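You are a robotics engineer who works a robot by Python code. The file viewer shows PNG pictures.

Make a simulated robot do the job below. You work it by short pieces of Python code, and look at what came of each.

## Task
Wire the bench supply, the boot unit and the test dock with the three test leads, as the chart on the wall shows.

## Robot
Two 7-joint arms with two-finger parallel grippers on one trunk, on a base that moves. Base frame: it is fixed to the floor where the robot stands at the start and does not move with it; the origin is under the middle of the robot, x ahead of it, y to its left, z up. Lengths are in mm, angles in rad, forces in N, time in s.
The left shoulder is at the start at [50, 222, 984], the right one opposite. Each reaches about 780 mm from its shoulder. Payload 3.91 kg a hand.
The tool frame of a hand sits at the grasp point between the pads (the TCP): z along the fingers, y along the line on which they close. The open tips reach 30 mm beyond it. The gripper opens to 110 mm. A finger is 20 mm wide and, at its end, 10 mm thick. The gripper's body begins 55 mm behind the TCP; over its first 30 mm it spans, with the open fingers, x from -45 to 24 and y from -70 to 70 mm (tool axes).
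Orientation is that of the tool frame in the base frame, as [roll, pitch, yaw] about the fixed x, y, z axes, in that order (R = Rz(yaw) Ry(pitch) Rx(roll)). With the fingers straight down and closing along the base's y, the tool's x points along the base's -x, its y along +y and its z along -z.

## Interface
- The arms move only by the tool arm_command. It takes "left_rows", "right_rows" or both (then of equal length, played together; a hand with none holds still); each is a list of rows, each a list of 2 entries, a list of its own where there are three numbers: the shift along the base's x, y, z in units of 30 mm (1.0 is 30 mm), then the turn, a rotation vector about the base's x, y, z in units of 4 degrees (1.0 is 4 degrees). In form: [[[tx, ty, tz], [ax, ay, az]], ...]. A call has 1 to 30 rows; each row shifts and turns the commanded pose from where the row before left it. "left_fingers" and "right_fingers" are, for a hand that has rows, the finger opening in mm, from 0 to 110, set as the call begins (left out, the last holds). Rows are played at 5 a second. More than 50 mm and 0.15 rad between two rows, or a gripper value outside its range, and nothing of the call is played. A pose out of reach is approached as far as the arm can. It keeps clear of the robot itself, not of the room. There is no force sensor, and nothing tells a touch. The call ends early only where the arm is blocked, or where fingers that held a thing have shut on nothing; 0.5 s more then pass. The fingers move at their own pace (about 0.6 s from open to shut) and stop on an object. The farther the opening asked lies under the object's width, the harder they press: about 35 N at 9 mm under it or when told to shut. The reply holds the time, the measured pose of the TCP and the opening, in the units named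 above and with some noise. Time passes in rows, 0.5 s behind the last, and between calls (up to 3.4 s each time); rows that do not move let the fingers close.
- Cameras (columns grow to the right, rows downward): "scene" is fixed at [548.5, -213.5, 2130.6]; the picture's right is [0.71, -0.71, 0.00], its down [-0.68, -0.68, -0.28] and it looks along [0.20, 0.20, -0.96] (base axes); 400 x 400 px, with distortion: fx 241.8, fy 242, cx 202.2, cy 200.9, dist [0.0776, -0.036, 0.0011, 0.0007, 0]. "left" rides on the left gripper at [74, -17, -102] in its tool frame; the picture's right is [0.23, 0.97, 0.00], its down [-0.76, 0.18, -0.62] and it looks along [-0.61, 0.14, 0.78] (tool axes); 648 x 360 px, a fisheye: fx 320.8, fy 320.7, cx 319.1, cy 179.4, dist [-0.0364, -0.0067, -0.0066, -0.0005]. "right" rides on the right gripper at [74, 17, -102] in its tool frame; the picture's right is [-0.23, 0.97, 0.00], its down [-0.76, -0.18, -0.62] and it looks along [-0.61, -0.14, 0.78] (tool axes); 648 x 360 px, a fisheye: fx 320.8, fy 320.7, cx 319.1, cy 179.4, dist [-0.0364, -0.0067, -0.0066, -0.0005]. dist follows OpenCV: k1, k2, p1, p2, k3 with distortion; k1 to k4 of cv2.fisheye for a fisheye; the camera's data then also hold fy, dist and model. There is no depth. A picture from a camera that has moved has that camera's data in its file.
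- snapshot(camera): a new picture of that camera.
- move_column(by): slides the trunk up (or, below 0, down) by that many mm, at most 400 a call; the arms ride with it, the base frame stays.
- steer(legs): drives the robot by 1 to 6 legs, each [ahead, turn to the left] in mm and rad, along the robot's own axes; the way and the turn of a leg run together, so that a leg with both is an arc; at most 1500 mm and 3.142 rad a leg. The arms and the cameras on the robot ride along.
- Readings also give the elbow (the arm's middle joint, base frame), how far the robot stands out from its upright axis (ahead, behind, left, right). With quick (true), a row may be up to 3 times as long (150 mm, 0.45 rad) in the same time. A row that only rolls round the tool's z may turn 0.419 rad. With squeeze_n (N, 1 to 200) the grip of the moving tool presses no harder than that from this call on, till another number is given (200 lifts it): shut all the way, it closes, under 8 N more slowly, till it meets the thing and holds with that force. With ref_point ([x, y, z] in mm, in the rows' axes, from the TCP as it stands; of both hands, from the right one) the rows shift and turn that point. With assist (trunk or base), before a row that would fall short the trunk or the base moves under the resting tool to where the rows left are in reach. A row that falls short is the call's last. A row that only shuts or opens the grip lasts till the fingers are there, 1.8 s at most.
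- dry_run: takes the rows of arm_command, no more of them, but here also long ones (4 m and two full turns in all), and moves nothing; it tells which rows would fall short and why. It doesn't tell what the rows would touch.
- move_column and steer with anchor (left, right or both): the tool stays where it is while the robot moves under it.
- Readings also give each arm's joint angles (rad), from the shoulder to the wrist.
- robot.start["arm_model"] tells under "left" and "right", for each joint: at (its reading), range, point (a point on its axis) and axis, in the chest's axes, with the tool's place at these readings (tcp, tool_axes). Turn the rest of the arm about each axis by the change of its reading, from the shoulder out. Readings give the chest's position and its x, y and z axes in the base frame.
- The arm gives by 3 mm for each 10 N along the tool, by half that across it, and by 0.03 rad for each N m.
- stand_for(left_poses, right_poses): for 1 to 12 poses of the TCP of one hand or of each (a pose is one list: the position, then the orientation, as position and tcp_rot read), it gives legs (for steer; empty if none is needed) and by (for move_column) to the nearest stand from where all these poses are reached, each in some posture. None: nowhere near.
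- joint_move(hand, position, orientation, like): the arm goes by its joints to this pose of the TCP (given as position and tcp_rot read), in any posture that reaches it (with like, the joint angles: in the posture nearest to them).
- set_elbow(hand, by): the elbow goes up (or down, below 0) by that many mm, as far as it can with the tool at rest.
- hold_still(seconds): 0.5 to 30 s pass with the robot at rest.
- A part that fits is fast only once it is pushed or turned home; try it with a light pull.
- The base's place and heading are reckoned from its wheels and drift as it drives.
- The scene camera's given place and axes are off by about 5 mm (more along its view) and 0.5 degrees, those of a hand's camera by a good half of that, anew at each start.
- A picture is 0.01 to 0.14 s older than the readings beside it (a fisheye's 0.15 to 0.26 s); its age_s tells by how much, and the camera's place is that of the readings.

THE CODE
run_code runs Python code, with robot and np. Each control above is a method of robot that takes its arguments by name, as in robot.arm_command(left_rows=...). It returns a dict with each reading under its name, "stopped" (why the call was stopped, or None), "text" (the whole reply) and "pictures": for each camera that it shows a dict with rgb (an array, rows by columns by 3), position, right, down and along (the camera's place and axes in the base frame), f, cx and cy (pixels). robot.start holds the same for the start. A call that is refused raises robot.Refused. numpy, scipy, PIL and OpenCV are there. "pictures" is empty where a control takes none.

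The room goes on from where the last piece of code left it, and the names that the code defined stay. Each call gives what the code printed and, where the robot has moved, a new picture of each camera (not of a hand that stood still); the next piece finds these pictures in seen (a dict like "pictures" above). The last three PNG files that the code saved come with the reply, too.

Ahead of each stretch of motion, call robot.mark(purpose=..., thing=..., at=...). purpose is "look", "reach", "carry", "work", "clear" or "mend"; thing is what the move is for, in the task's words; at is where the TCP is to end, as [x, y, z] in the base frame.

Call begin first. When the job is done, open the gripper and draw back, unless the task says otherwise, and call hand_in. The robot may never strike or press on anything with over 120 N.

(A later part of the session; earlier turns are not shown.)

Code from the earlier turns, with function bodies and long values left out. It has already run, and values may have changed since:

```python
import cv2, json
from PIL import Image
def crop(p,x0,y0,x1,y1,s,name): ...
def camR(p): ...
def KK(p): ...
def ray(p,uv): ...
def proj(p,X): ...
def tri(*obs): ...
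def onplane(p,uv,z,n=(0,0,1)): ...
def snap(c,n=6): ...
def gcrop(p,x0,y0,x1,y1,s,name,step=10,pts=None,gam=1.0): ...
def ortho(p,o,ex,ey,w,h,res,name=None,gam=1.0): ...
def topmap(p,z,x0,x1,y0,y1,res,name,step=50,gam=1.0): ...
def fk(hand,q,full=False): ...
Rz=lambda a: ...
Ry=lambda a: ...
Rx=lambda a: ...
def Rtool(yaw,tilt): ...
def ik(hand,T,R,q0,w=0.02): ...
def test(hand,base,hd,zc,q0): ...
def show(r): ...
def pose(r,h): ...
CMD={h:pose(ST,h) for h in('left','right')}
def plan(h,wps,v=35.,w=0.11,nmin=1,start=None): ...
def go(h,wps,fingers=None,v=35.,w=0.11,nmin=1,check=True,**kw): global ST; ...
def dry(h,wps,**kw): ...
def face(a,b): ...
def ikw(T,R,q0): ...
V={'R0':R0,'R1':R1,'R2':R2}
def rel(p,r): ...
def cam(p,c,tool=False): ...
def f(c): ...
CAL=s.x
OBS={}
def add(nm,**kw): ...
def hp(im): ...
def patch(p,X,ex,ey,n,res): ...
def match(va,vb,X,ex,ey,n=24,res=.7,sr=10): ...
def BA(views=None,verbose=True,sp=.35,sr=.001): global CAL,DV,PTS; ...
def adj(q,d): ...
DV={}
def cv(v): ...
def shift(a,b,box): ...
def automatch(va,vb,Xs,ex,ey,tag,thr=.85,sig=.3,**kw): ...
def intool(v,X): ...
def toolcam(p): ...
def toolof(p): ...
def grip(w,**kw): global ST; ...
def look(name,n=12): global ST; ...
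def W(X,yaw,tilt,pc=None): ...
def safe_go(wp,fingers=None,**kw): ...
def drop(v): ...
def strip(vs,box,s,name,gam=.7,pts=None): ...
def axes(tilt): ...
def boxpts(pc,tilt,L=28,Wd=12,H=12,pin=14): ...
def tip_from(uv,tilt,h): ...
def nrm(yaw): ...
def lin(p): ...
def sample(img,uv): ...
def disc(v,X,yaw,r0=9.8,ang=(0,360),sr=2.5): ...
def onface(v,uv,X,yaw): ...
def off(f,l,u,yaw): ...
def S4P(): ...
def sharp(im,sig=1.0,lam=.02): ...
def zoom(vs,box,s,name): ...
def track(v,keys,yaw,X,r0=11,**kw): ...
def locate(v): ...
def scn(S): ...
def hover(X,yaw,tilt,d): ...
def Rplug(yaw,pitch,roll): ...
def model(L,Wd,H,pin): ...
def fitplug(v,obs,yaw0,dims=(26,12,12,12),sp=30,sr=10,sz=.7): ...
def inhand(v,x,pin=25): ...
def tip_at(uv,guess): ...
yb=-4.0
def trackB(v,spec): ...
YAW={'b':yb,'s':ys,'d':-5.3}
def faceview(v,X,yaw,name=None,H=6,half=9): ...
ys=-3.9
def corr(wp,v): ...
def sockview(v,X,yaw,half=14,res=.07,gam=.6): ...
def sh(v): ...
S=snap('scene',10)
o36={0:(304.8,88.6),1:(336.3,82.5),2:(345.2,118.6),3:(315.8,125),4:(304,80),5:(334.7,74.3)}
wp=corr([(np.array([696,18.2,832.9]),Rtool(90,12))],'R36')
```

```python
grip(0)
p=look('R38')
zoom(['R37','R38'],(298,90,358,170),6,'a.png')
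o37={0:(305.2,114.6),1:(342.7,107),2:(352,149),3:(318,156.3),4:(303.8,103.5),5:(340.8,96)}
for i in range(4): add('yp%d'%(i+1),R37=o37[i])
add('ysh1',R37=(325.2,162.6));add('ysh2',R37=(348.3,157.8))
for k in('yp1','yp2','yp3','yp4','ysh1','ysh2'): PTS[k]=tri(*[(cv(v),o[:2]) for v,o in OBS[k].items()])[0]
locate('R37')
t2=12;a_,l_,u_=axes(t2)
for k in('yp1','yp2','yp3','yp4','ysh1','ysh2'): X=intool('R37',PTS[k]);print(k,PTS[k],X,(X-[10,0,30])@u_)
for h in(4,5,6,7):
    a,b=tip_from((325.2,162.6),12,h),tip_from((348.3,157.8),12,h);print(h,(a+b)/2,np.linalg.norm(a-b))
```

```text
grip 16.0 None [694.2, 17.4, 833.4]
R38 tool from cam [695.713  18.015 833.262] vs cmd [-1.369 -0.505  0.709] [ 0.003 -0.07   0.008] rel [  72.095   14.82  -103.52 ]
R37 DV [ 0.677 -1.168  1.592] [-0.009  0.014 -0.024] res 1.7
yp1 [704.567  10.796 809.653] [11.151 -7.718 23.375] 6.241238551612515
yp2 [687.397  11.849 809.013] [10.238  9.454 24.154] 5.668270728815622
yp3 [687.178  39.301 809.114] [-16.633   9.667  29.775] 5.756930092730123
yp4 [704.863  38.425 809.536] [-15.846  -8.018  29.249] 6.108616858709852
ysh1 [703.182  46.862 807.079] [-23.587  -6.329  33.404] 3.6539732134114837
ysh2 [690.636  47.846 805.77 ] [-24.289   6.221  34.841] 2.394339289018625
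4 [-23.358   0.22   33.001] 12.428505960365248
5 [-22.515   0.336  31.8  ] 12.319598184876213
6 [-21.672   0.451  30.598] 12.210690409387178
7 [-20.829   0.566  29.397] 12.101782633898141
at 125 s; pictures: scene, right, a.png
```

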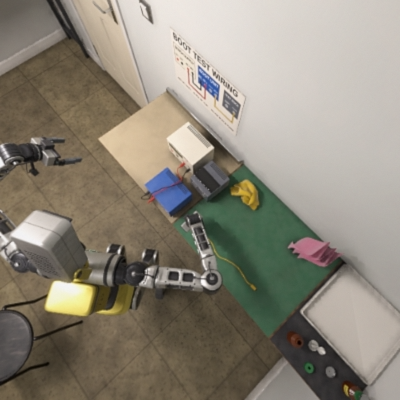

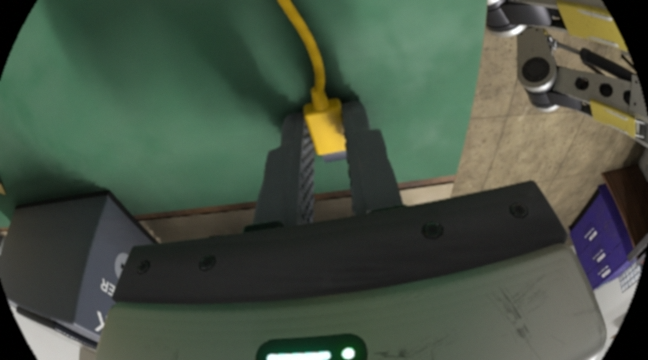

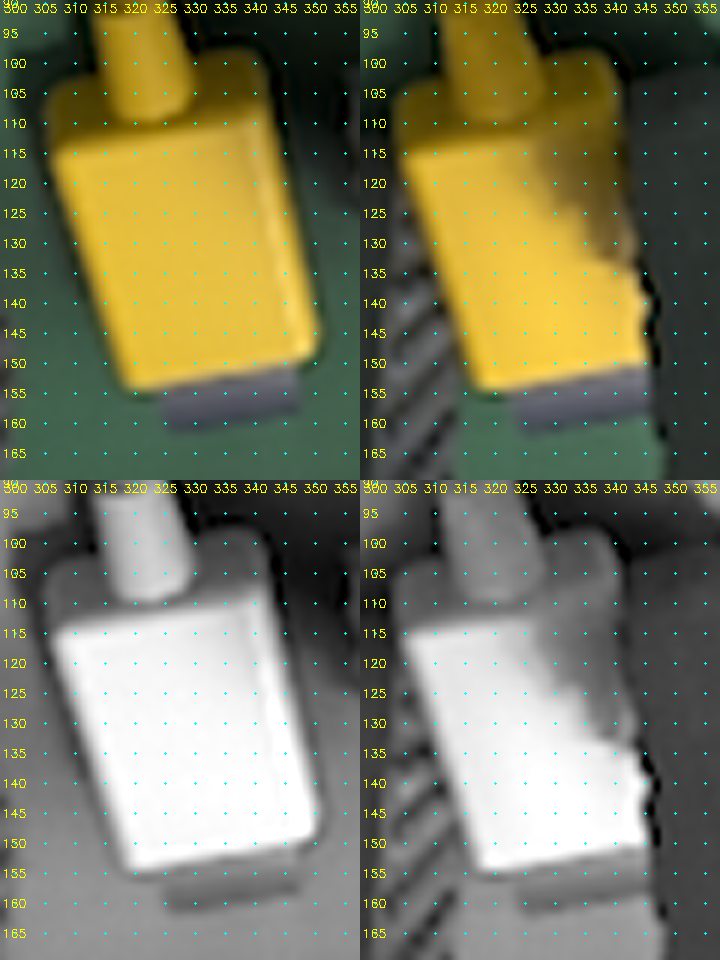

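```python
A_=np.array(axes(t2));EDGE=tip_from((335.0,160.3),t2,3.7);TIP=EDGE-2.1*u_;print(TIP);sk=PTS['bBOOT'];pc2=np.array([-2,0,31.])
wp=[W((690,25,840),86,t2,pc2),W((645,60,868),55,t2,pc2),W((614,115,862),15,t2,pc2),W(sk-nrm(yb)*17+[0,-2,2],yb,t2,TIP),W(sk-nrm(yb)*7,yb,t2,TIP)]
robot.mark(purpose='carry',thing='yellow test lead to boot unit BOOT',at=wp[-1][0].round().tolist())
safe_go(wp,v=16,w=.11)
p=look('R39')
SPB=[('bBOOT',(-20,110)),('bCH',(0,360))]
trackB('R39',SPB);d=A_@(intool('R39',PTS['bBOOT'])-TIP);print(d,proj(cv('R39'),PTS['bBOOT']))
zoom(['R38','R39'],(298,95,358,190),5,'a.png');zoom(['R39'],(310,140,355,190),11,'b.png')
```

```text
[-23.013  -0.699  35.381]
rows 20 stopped None pos [613.7 153.4 873.9] err [-0.514 -0.152  2.024] rot err [0.055 0.309 0.134] grip 16.0 
  q [1.686, 1.002, -1.869, 2.306, 1.295, -1.466, 2.03] elbow [655.9, -115.7, 1116.7] chest [199.5, 123.3, 1100.9]
R39 tool from cam [613.851 153.007 872.458] vs cmd [-0.363 -0.546  0.582] [-0.048  0.285  0.235] rel [  72.936   15.747 -100.884]
R39 DV [-0.511 -0.811  0.668] [ 0.016 -0.001 -0.017] res 0.7
R39 DV [-1.068 -0.966  1.304] [-0.015  0.     0.011] res 0.6
[ 8.477  1.494 -1.702] [339.958 164.909]
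at 130 s; pictures: scene, right, a.png, b.png
```

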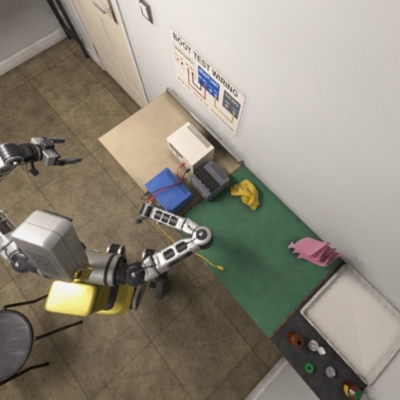

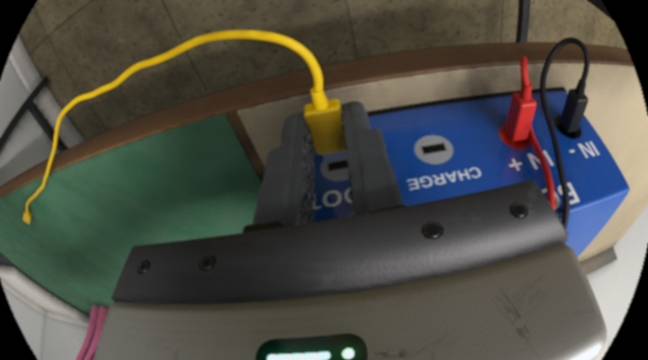

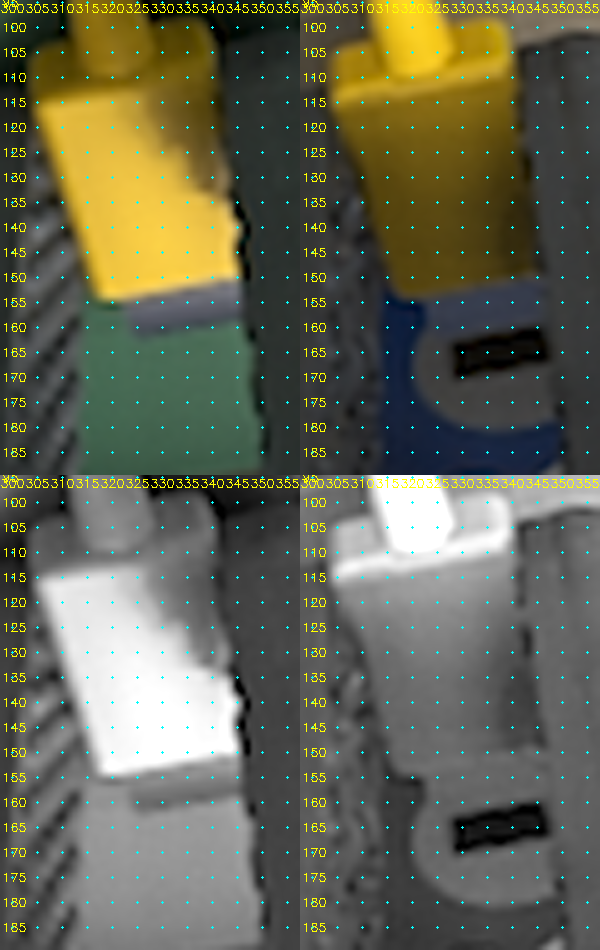

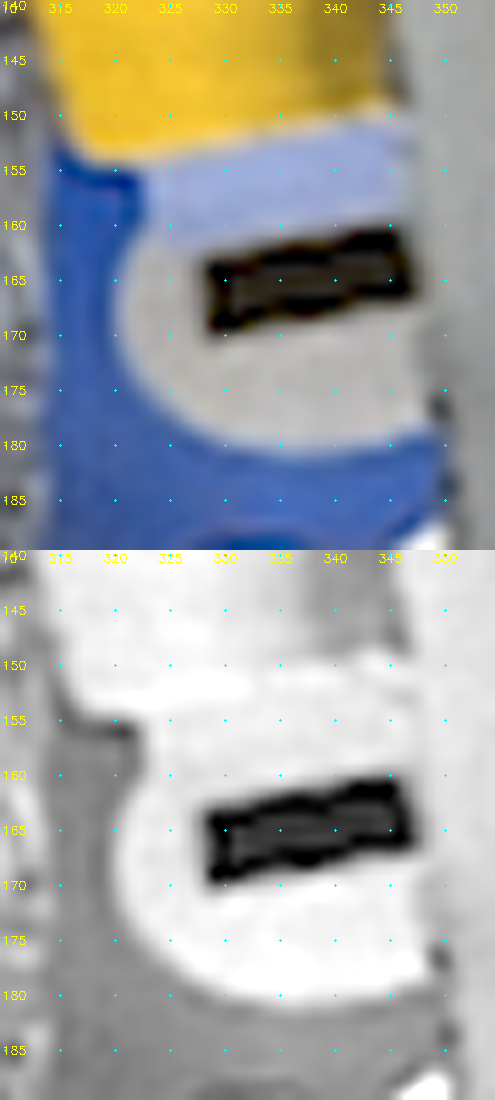

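```python
robot.mark(purpose='work',thing='yellow test lead into boot unit BOOT',at=off(d[0]+9,d[1],d[2],yb)[0].round().tolist())
go('right',[off(6.3,1.2,-1.9,yb)],v=2.5)
p=look('R40')
SPB=[('bBOOT',(0,110)),('bCH',(0,360))]
trackB('R40',SPB);d=A_@(intool('R40',PTS['bBOOT'])-TIP);print(d,proj(cv('R40'),PTS['bBOOT']))
zoom(['R39','R40'],(310,140,355,190),11,'b.png')
```

```text
rows 3 stopped None pos [619.6 153.6 870.5] err [-0.983 -0.71   0.524] rot err [-0.072  0.26   0.223] grip 16.0 
  q [1.681, 1.004, -1.871, 2.283, 1.292, -1.459, 2.005] elbow [657.5, -115.4, 1114.7] chest [199.5, 123.3, 1100.9]
R40 tool from cam [620.343 154.004 870.564] vs cmd [-0.239 -0.306  0.588] [0.023 0.297 0.112] rel [  71.572   17.055 -103.234]
R40 DV [-1.415 -0.616  2.698] [-0.09   0.003  0.084] res 3.8
R40 DV [-0.712 -0.38   1.646] [ 0.001 -0.002 -0.002] res 0.5
[ 1.752 -0.511 -0.174] [334.337 159.531]
at 132 s; pictures: scene, right, b.png
```

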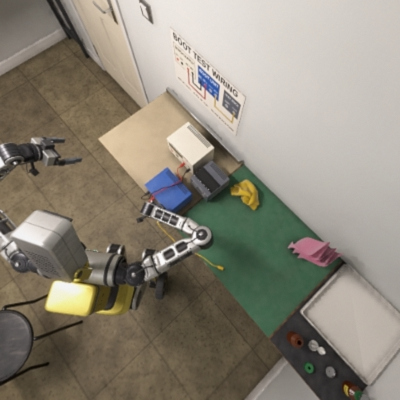

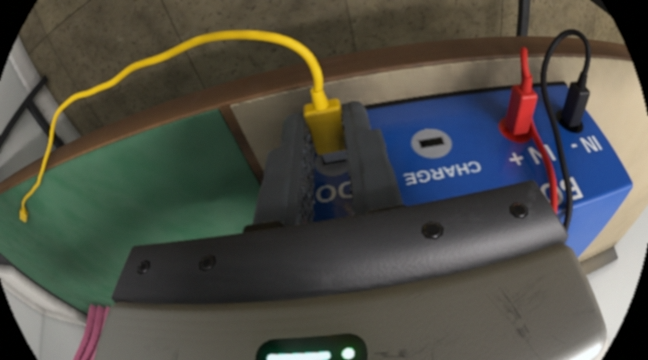

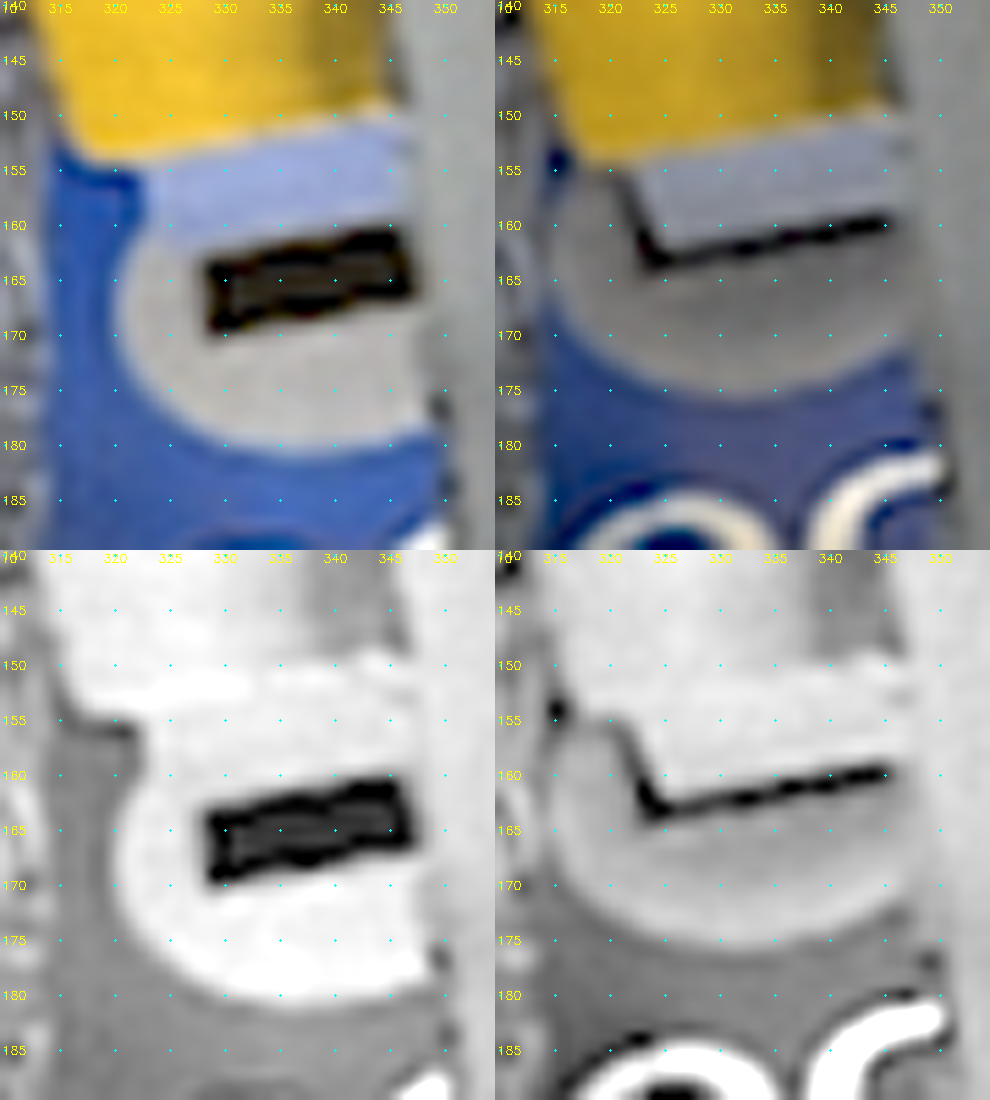

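```python
g0=d[0];c0=CMD['right'][0].copy()
go('right',[off(1,-.6,-.3,yb),off(5.5,-.7,-.3,yb)],v=1.5)
p=look('R41')
SPB=[('bBOOT',(20,120)),('bCH',(0,360))]
trackB('R41',SPB);d=A_@(intool('R41',PTS['bBOOT'])-TIP);print(d,proj(cv('R41'),PTS['bBOOT']))
zoom(['R40','R41'],(310,140,355,190),11,'b.png')
```

```text
rows 6 stopped None pos [622.8 153.4 872. ] err [-3.22   0.172  2.324] rot err [-0.044  0.66   0.109] grip 16.0 
  q [1.681, 1.012, -1.868, 2.272, 1.299, -1.456, 1.984] elbow [654.6, -119.5, 1116.0] chest [199.1, 123.4, 1100.9]
R41 tool from cam [624.071 153.52  870.911] vs cmd [-1.95   0.292  1.236] [-0.013  0.414 -0.081] rel [  73.127   16.991 -102.457]
R41 DV [-1.855 -0.803  1.704] [-0.022  0.001  0.02 ] res 0.9
R41 DV [-1.534 -0.717  1.333] [-0.006  0.001  0.004] res 0.5
[-1.139  0.233 -0.165] [334.695 155.662]
at 133 s; pictures: scene, right, b.png
```

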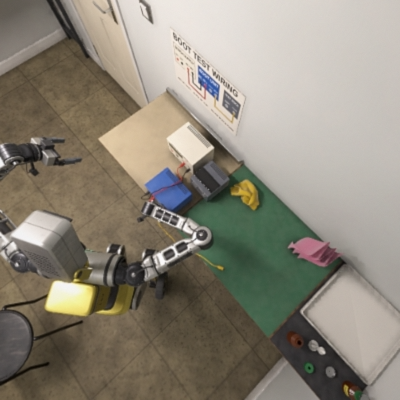

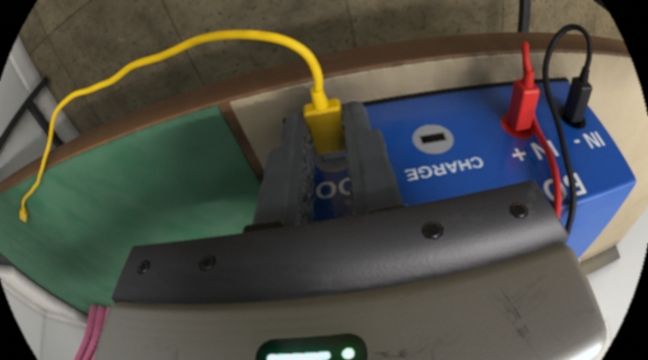

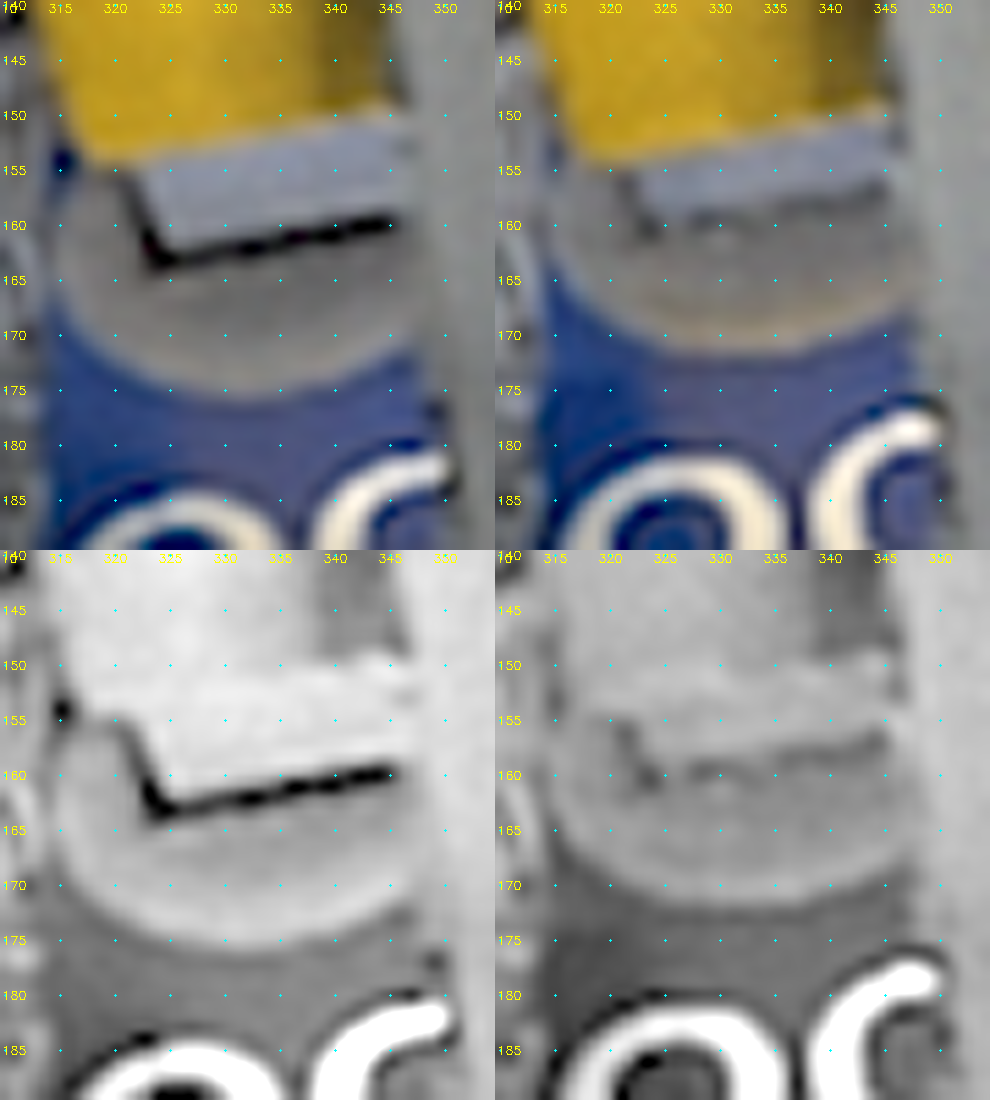

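```python
go('right',[off(4,0,0,yb)],v=1.5)
p=look('R42')
trackB('R42',SPB);d=A_@(intool('R42',PTS['bBOOT'])-TIP);defl=(CMD['right'][0]-c0)@nrm(yb)-(g0-d[0]);print(d,proj(cv('R42'),PTS['bBOOT']),defl)
zoom(['R41','R42'],(298,95,358,185),6,'b.png')
```

```text
rows 3 stopped None pos [624.  152.3 871. ] err [-6.011 -0.649  1.324] rot err [ 0.001  0.485 -0.052] grip 16.0 
  q [1.679, 1.014, -1.868, 2.269, 1.295, -1.456, 1.984] elbow [657.7, -120.7, 1109.1] chest [200.4, 123.4, 1100.9]
R42 tool from cam [626.493 152.88  870.709] vs cmd [-3.518 -0.069  1.033] [ 0.03   0.497 -0.069] rel [  72.736   17.81  -104.026]
R42 DV [-2.332 -0.402  1.449] [ 0.003  0.001 -0.003] res 0.8
R42 DV [-2.347 -0.413  1.496] [-0.004  0.002  0.004] res 0.8
[-2.721  0.426 -0.092] [334.502 153.672] 5.027246421560562
at 135 s; pictures: scene, b.png
```

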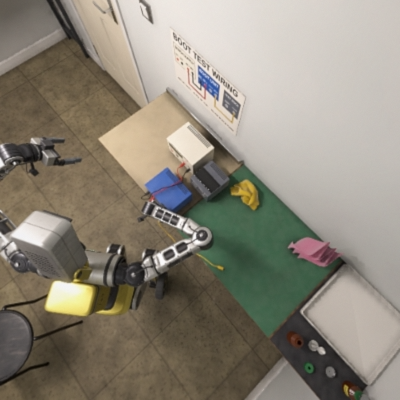

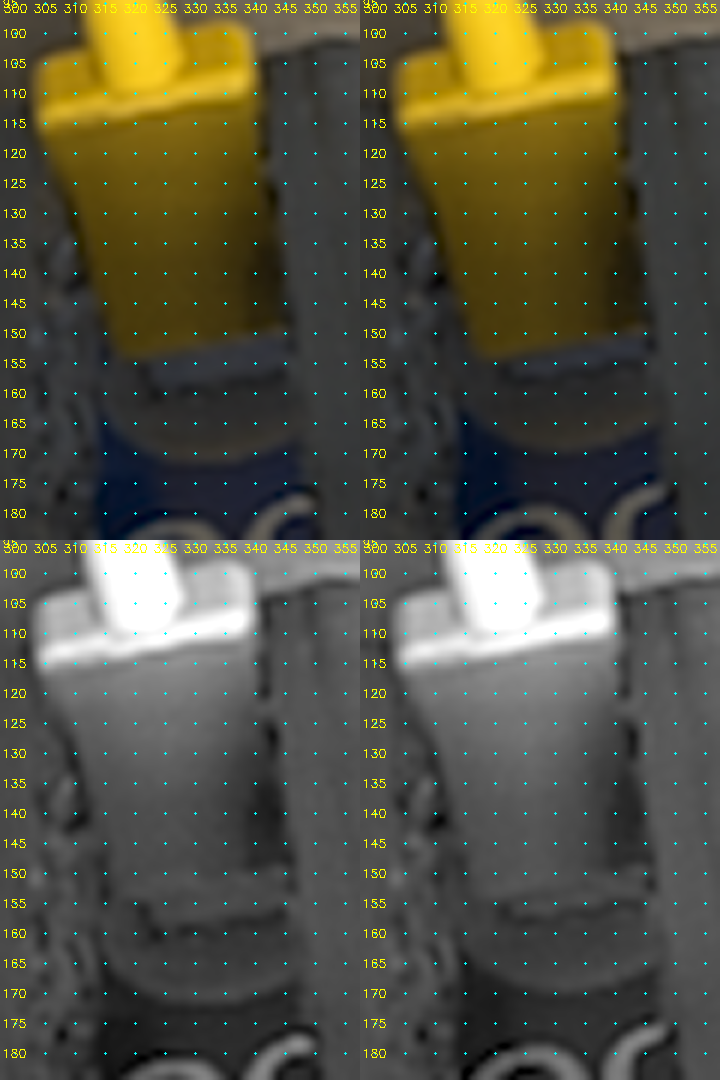

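```python
go('right',[off(3,0.2,0,yb)],v=1.5)
p=look('R43')
trackB('R43',SPB);d=A_@(intool('R43',PTS['bBOOT'])-TIP);defl=(CMD['right'][0]-c0)@nrm(yb)-(g0-d[0]);print(d,proj(cv('R43'),PTS['bBOOT']),defl)
zoom(['R42','R43'],(298,95,358,185),6,'b.png')
```

```text
rows 3 stopped None pos [625.8 152.2 872.7] err [-7.217 -0.739  3.024] rot err [0.02  0.77  0.063] grip 16.0 
  q [1.679, 1.018, -1.866, 2.262, 1.302, -1.452, 1.972] elbow [655.8, -122.5, 1116.3] chest [200.2, 123.4, 1100.8]
R43 tool from cam [629.521 152.714 870.79 ] vs cmd [-3.496 -0.225  1.114] [-0.054  0.511 -0.119] rel [  72.291   16.945 -103.442]
R43 DV [-3.583 -1.047  3.746] [-0.212  0.013  0.216] res 9.2
R43 DV [-2.134 -0.487  1.404] [-0.016  0.002  0.015] res 0.7
[-5.969  0.501 -0.111] [333.462 149.381] 4.778804651744657
at 136 s; pictures: scene, right, b.png
```

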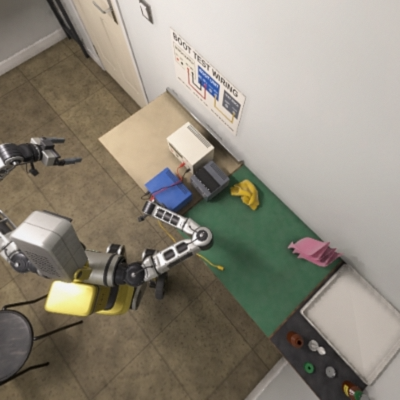

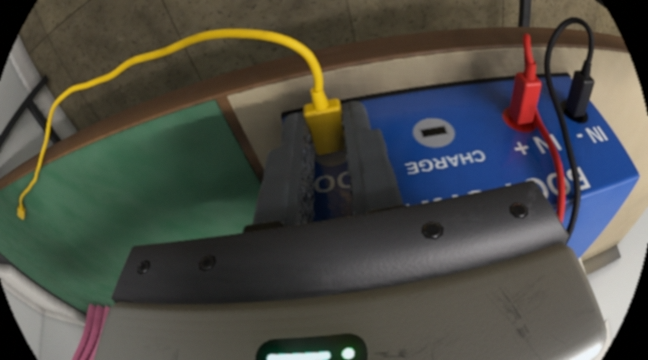

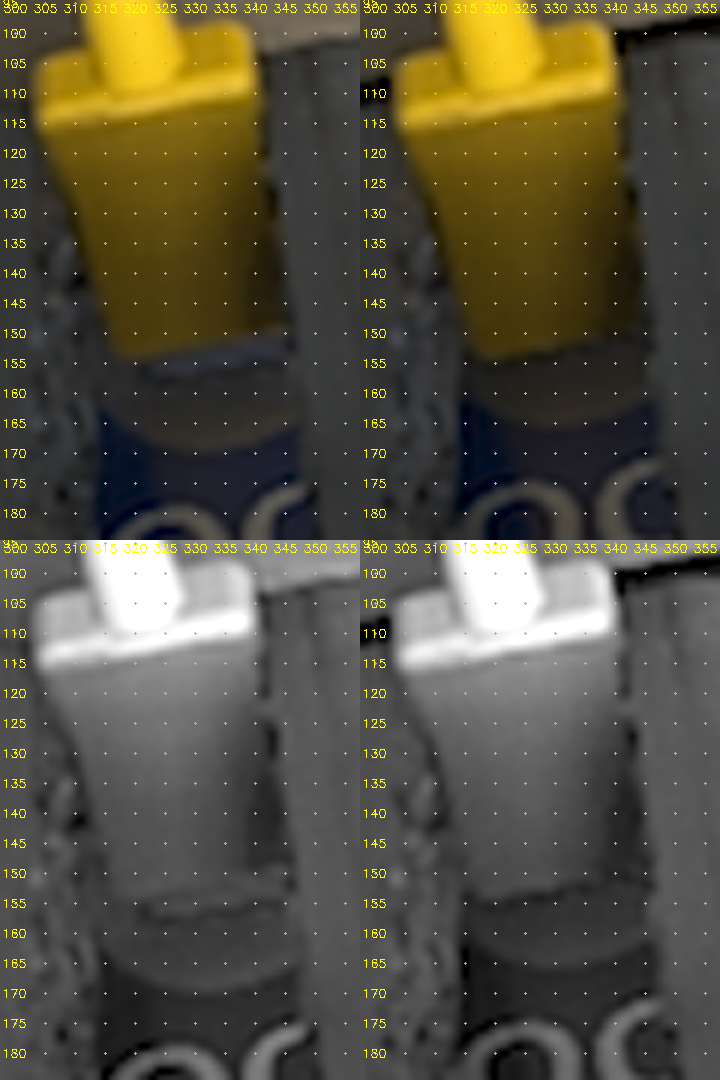

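```python
go('right',[off(5.5,0,0,yb)],v=1.5)
p=look('R44')
SPB=[('bBOOT',(40,120)),('bCH',(0,360))]
def trackP(v,spec,prev):
    DV[v]=np.r_[cv(prev)['position']-cam(V[v],CAL)['position'],0,0,0]
    import io,contextlib
    for it in range(3):
        for k,ang in (spec if it else [s for s in spec if s[1][1]-s[1][0]>300]):
            with contextlib.redirect_stdout(io.StringIO()): uv=disc(v,PTS[k],YAW[k[0]],r0=11,sr=4 if it==0 else 2,ang=ang)
            add(k,**{v:(*uv,.2 if ang[1]-ang[0]>300 else .5)})
        locate(v)
trackP('R44',SPB,'R43');d=A_@(intool('R44',PTS['bBOOT'])-TIP);defl=(CMD['right'][0]-c0)@nrm(yb)-(g0-d[0]);print(d,proj(cv('R44'),PTS['bBOOT']),defl)
zoom(['R43','R44'],(298,95,358,185),6,'b.png')
Image.fromarray(np.hstack([faceview(v,PTS['bBOOT'],yb,H=4.5,half=11) for v in('R42','R43','R44')])).save('a.png')
q=sh('R44');gcrop(q,495,40,615,135,10,'c.png',gam=.7)
```

```text
rows 6 stopped None pos [630.6 150.3 871.9] err [-7.904 -2.256  2.224] rot err [-0.027  0.889 -0.063] grip 16.0 
  q [1.677, 1.021, -1.864, 2.248, 1.307, -1.45, 1.955] elbow [654.5, -123.5, 1115.9] chest [200.0, 123.4, 1100.8]
R44 tool from cam [633.473 151.536 871.013] vs cmd [-5.031 -1.02   1.337] [-0.031  0.923 -0.013] rel [  74.696   18.021 -102.763]
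R44 DV [-2.574  1.224 -2.227] [0.001 0.008 0.003] res 0.9
R44 DV [-4.169  0.586  1.462] [-0.013  0.006  0.017] res 1.4
R44 DV [-3.955  0.655  1.191] [-0.001  0.005  0.005] res 1.3
[-7.872  0.34   0.029] [332.467 147.093] 8.37566904575448
at 138 s; pictures: scene, b.png, a.png, c.png
```

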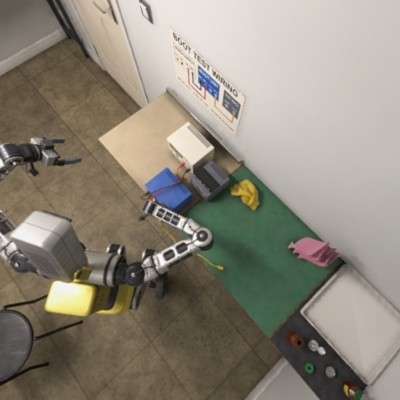

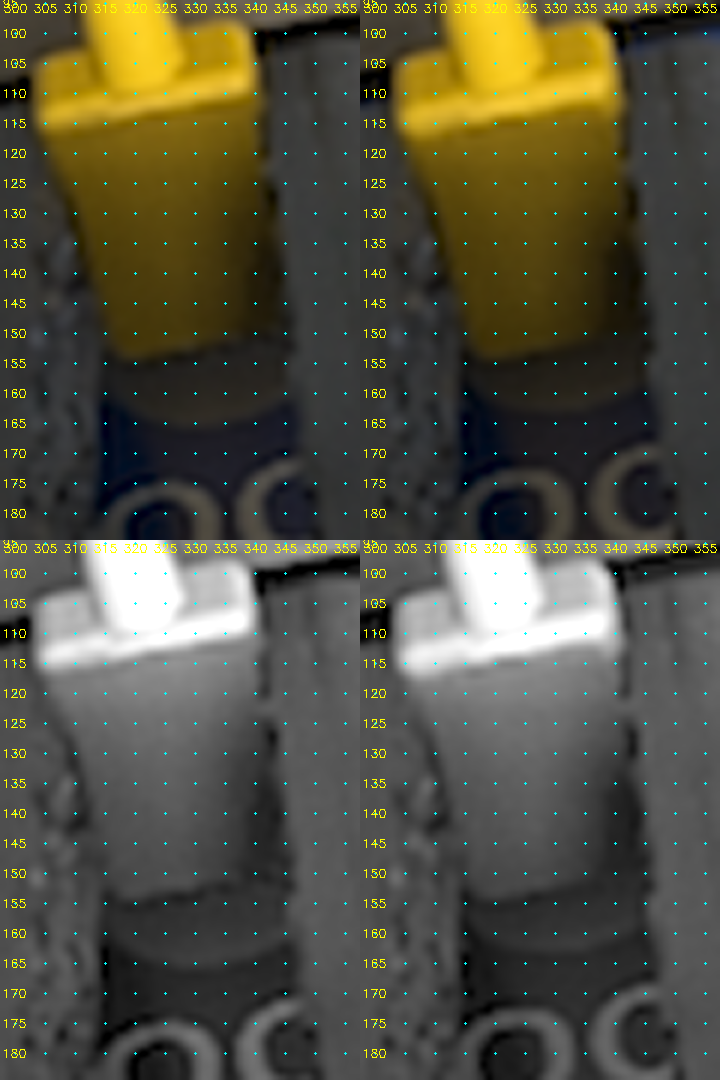

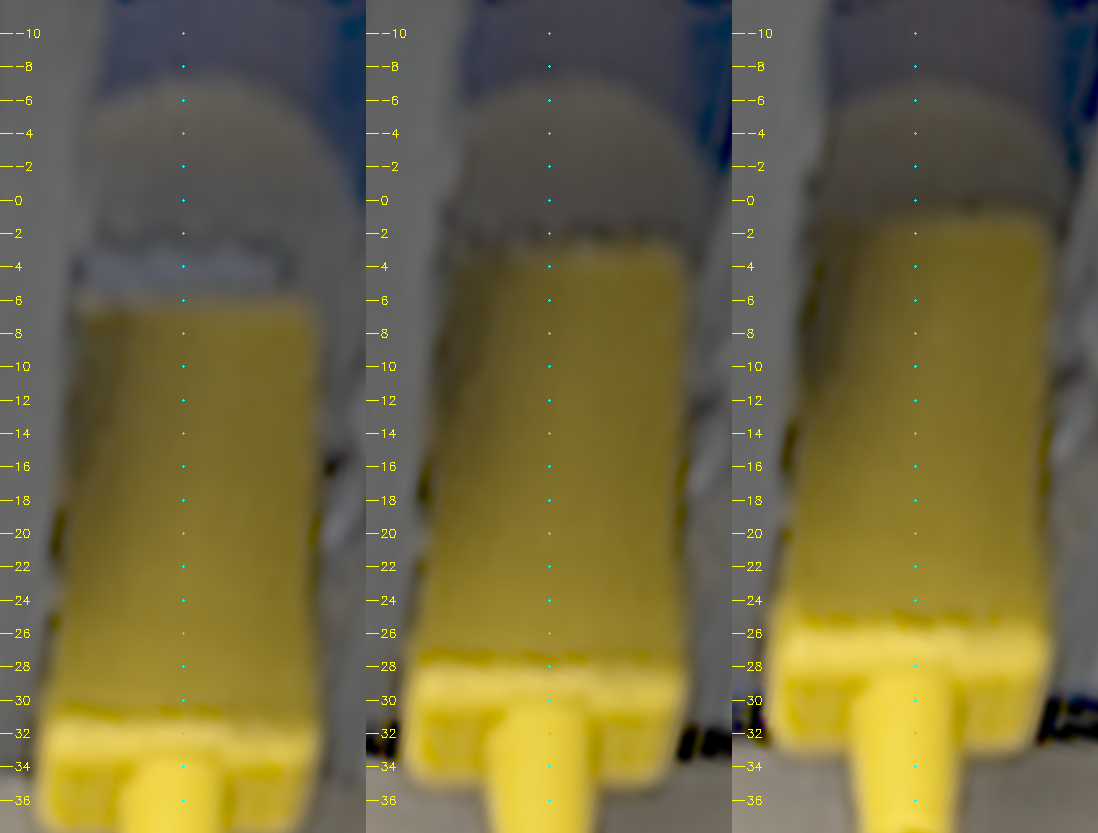

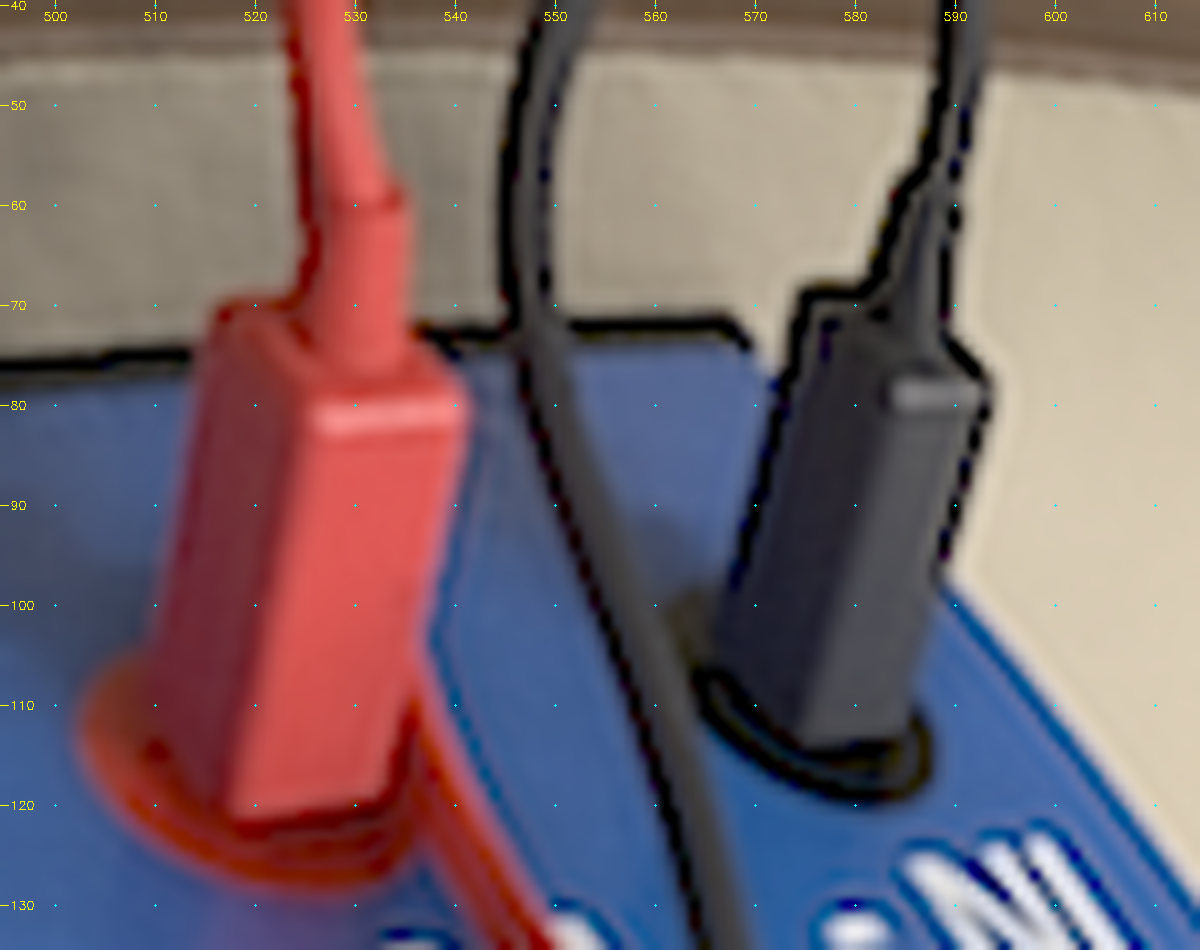

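```python
go('right',[off(-10.2,-.2,1.0,yb)],v=3)
p=look('R45');trackP('R45',SPB,'R44');print(A_@(intool('R45',PTS['bBOOT'])-TIP))
def wire(v,socks,box,s,name,dims=(28,12,12)):
    q=sh(v);gcrop(q,*box,s,name,gam=.7);im=np.array(Image.open(name))
    f=lambda X:((proj(q,X)-box[:2]+.5)*s).astype(np.int32)
    for X,yaw in socks:
        R=Rz(yaw);M=X+(model(*dims,0)[:8]-[dims[0]/2,0,0])@R.T
        for l in([0,1,2,3],[4,5,6,7],[0,4],[1,5],[2,6],[3,7]): cv2.polylines(im,[f(M[l])],True,(0,255,0),1)
        a=np.linspace(0,6.283,50);cv2.polylines(im,[f(X+np.c_[0*a,11*np.cos(a),11*np.sin(a)]@R.T)],True,(255,255,0),1)
    Image.fromarray(im).save(name)
wire('R45',[(PTS['bINp'],yb),(PTS['bINm'],yb)],(495,45,615,135),10,'a.png')
wire('R27',[(PTS['s4p'],ys),(PTS['s4m'],ys)],(295,70,455,170),8,'b.png')
S=snap('scene',20);topmap(scn(S),806,480,900,-420,200,.6,'c.png');
```

```text
rows 6 stopped None pos [630.1 150.4 871.5] err [ 1.785 -2.668  0.824] rot err [-0.033 -0.145 -0.279] grip 16.0 
  q [1.676, 1.016, -1.862, 2.264, 1.286, -1.463, 1.984] elbow [657.2, -119.4, 1113.3] chest [200.8, 123.0, 1101.0]
R45 tool from cam [628.983 151.816 871.157] vs cmd [ 0.668 -1.251  0.482] [-0.033 -0.135 -0.257] rel [  75.082   18.12  -103.216]
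R45 DV [1.407 0.721 1.582] [ 0.002 -0.005  0.001] res 0.5
R45 DV [-0.111  0.471  0.824] [-0.017 -0.     0.02 ] res 1.0
R45 DV [-0.158  0.464  0.839] [-0.01  -0.     0.012] res 0.6
[-7.738  0.358 -0.179]
at 140 s; pictures: scene, a.png, b.png, c.png
```

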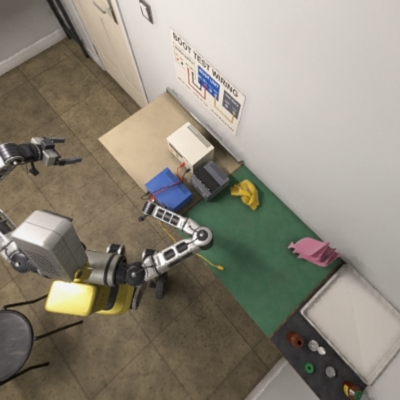

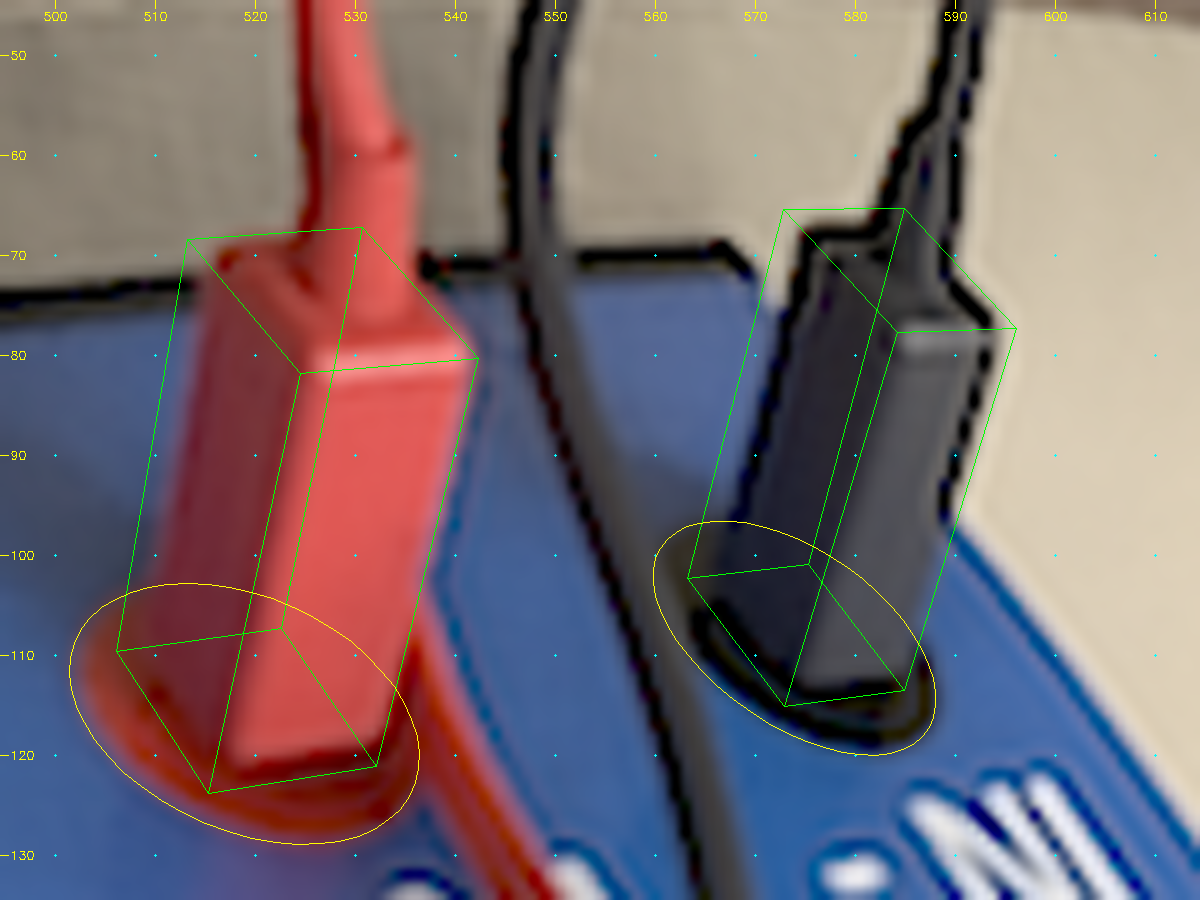

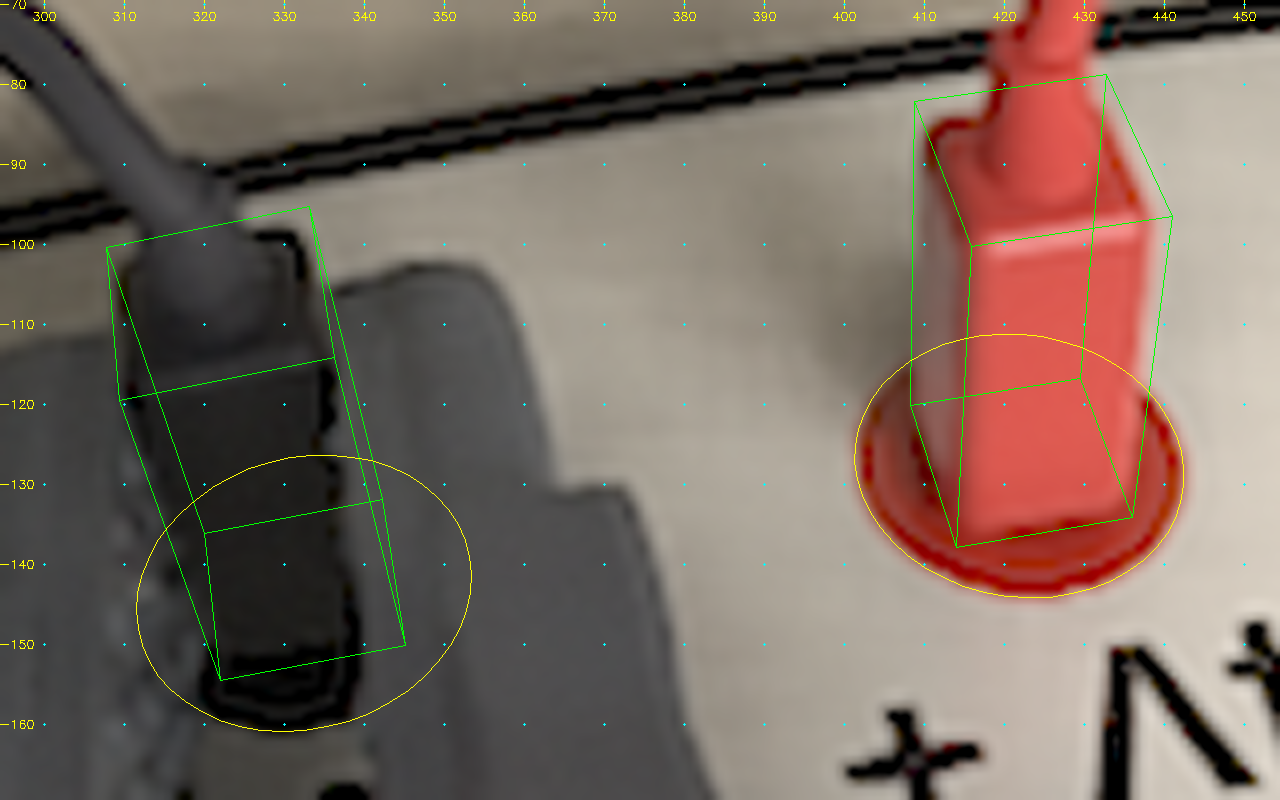

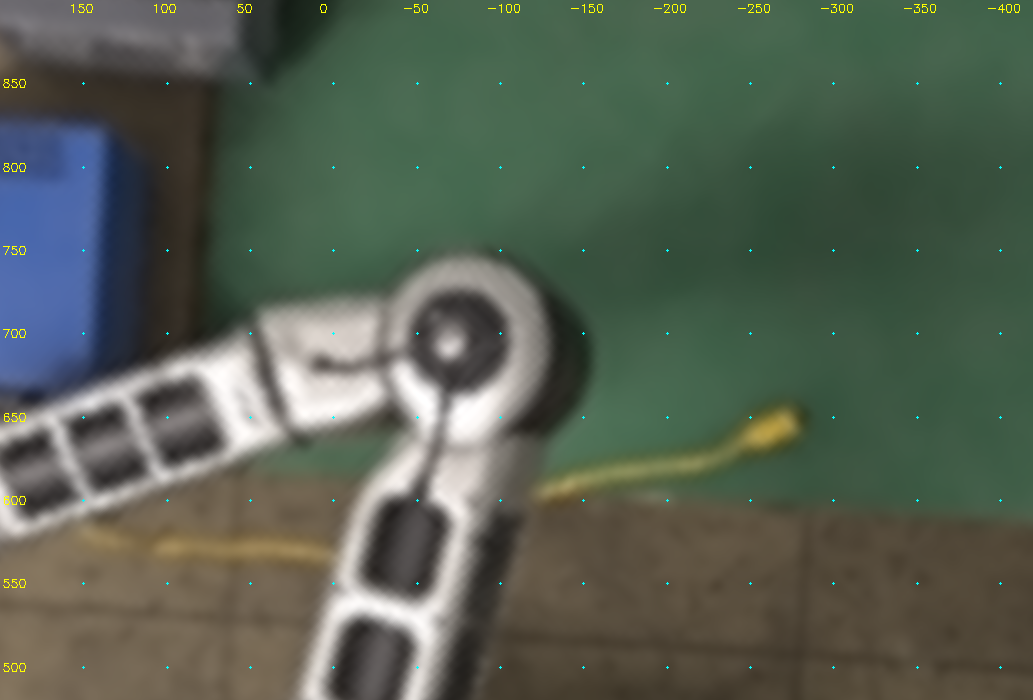

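```python
robot.mark(purpose='clear',thing='yellow test lead',at=off(-14,-5,80,yb)[0].round().tolist())
go('right',[off(1.6,-.3,.2,yb)],fingers=30,nmin=3)
wp=[off(-6,0,28,yb),off(-12,-8,80,yb),W((685,30,935),-28,12),W((680,-150,915),-52,12),hover((643,-262,806),-65,12,70),hover((643,-262,806),-65,12,28)]
robot.mark(purpose='reach',thing='yellow test lead, small plug',at=wp[-1][0].round().tolist())
safe_go(wp,v=28)
p=look('R46')
strip(['R46'],(285,60,375,150),11,'a.png',gam=.8)
```

```text
rows 3 stopped None pos [629.  151.3 871.8] err [-0.89  -1.357  0.924] rot err [ 0.031 -0.034  0.192] grip 29.7 
  q [1.677, 1.021, -1.862, 2.267, 1.286, -1.463, 1.974] elbow [653.6, -122.0, 1111.1] chest [199.3, 124.2, 1100.5]
rows 22 stopped None pos [ 636.8 -250.7  862.7] err [-0.799 -0.282  0.427] rot err [ 0.212 -0.124 -0.137] grip 29.7 
  q [1.676, 2.337, -1.812, 2.143, 1.211, -1.475, 1.611] elbow [351.9, -323.3, 1080.6] chest [201.4, 124.0, 1104.4]
R46 tool from cam [ 636.98  -250.407  862.731] vs cmd [-0.62   0.012  0.458] [ 0.005 -0.111 -0.072] rel [  73.916   16.49  -102.708]
at 146 s; pictures: scene, right, a.png
```

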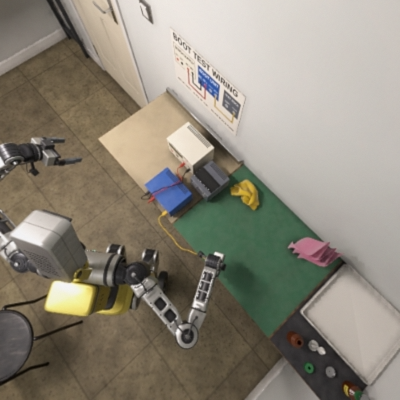

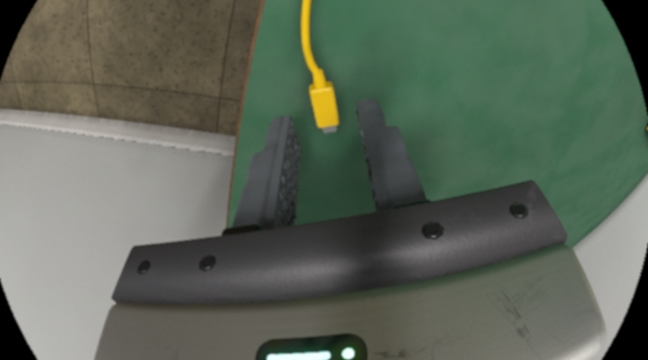

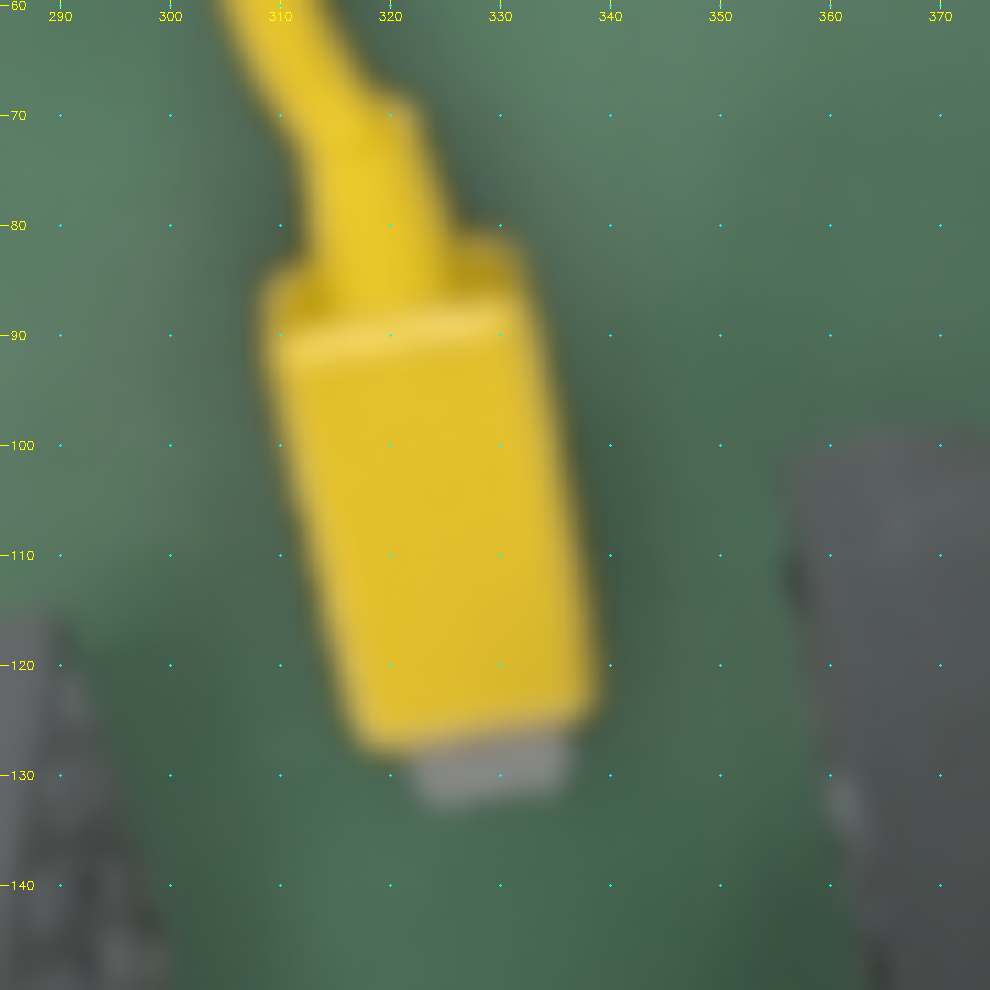

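```python
ZM=800.6
o46={0:(308.5,91.5),1:(333.5,87.5),2:(339.6,124.5),3:(316.7,129),4:(308,84),5:(331.5,80)}
x=fitplug('R46',o46,-65,dims=(27,13,7.5,6),sp=5,sr=3)
R=Rtool(x[3],10);T=np.r_[x[:2]-nrm(x[3])[:2]*(0.7+30*np.sin(np.radians(10))),833.4]
wp=corr([(T,R)],'R46');print(wp[0][0])
robot.mark(purpose='reach',thing='yellow test lead, small plug',at=wp[-1][0].round().tolist())
safe_go(wp,v=7)
p=look('R47')
strip(['R47'],(265,80,375,180),10,'a.png',gam=.7)
```

```text
R46 plug [ 642.072 -265.181  804.927] ypr [-68.751   0.614  -1.915] res [ 0.3  0.2 -0.4 -0.1 -0.4  0.4  0.4 -0.4  0.  -0.   0.  -0.1  0.2  0.1 -0.3]
[ 640.55  -259.685  832.942]
rows 7 stopped None pos [ 639.  -260.8  833.1] err [-1.55  -1.115  0.158] rot err [ 0.049  0.116 -0.111] grip 29.7 
  q [1.707, 2.32, -1.908, 2.054, 1.203, -1.415, 1.627] elbow [360.4, -322.1, 1072.8] chest [201.0, 124.1, 1103.5]
R47 tool from cam [ 639.527 -260.156  833.626] vs cmd [-1.023 -0.471  0.684] [ 0.008  0.122 -0.054] rel [  73.818   16.767 -105.11 ]
at 148 s; pictures: scene, right, a.png
```

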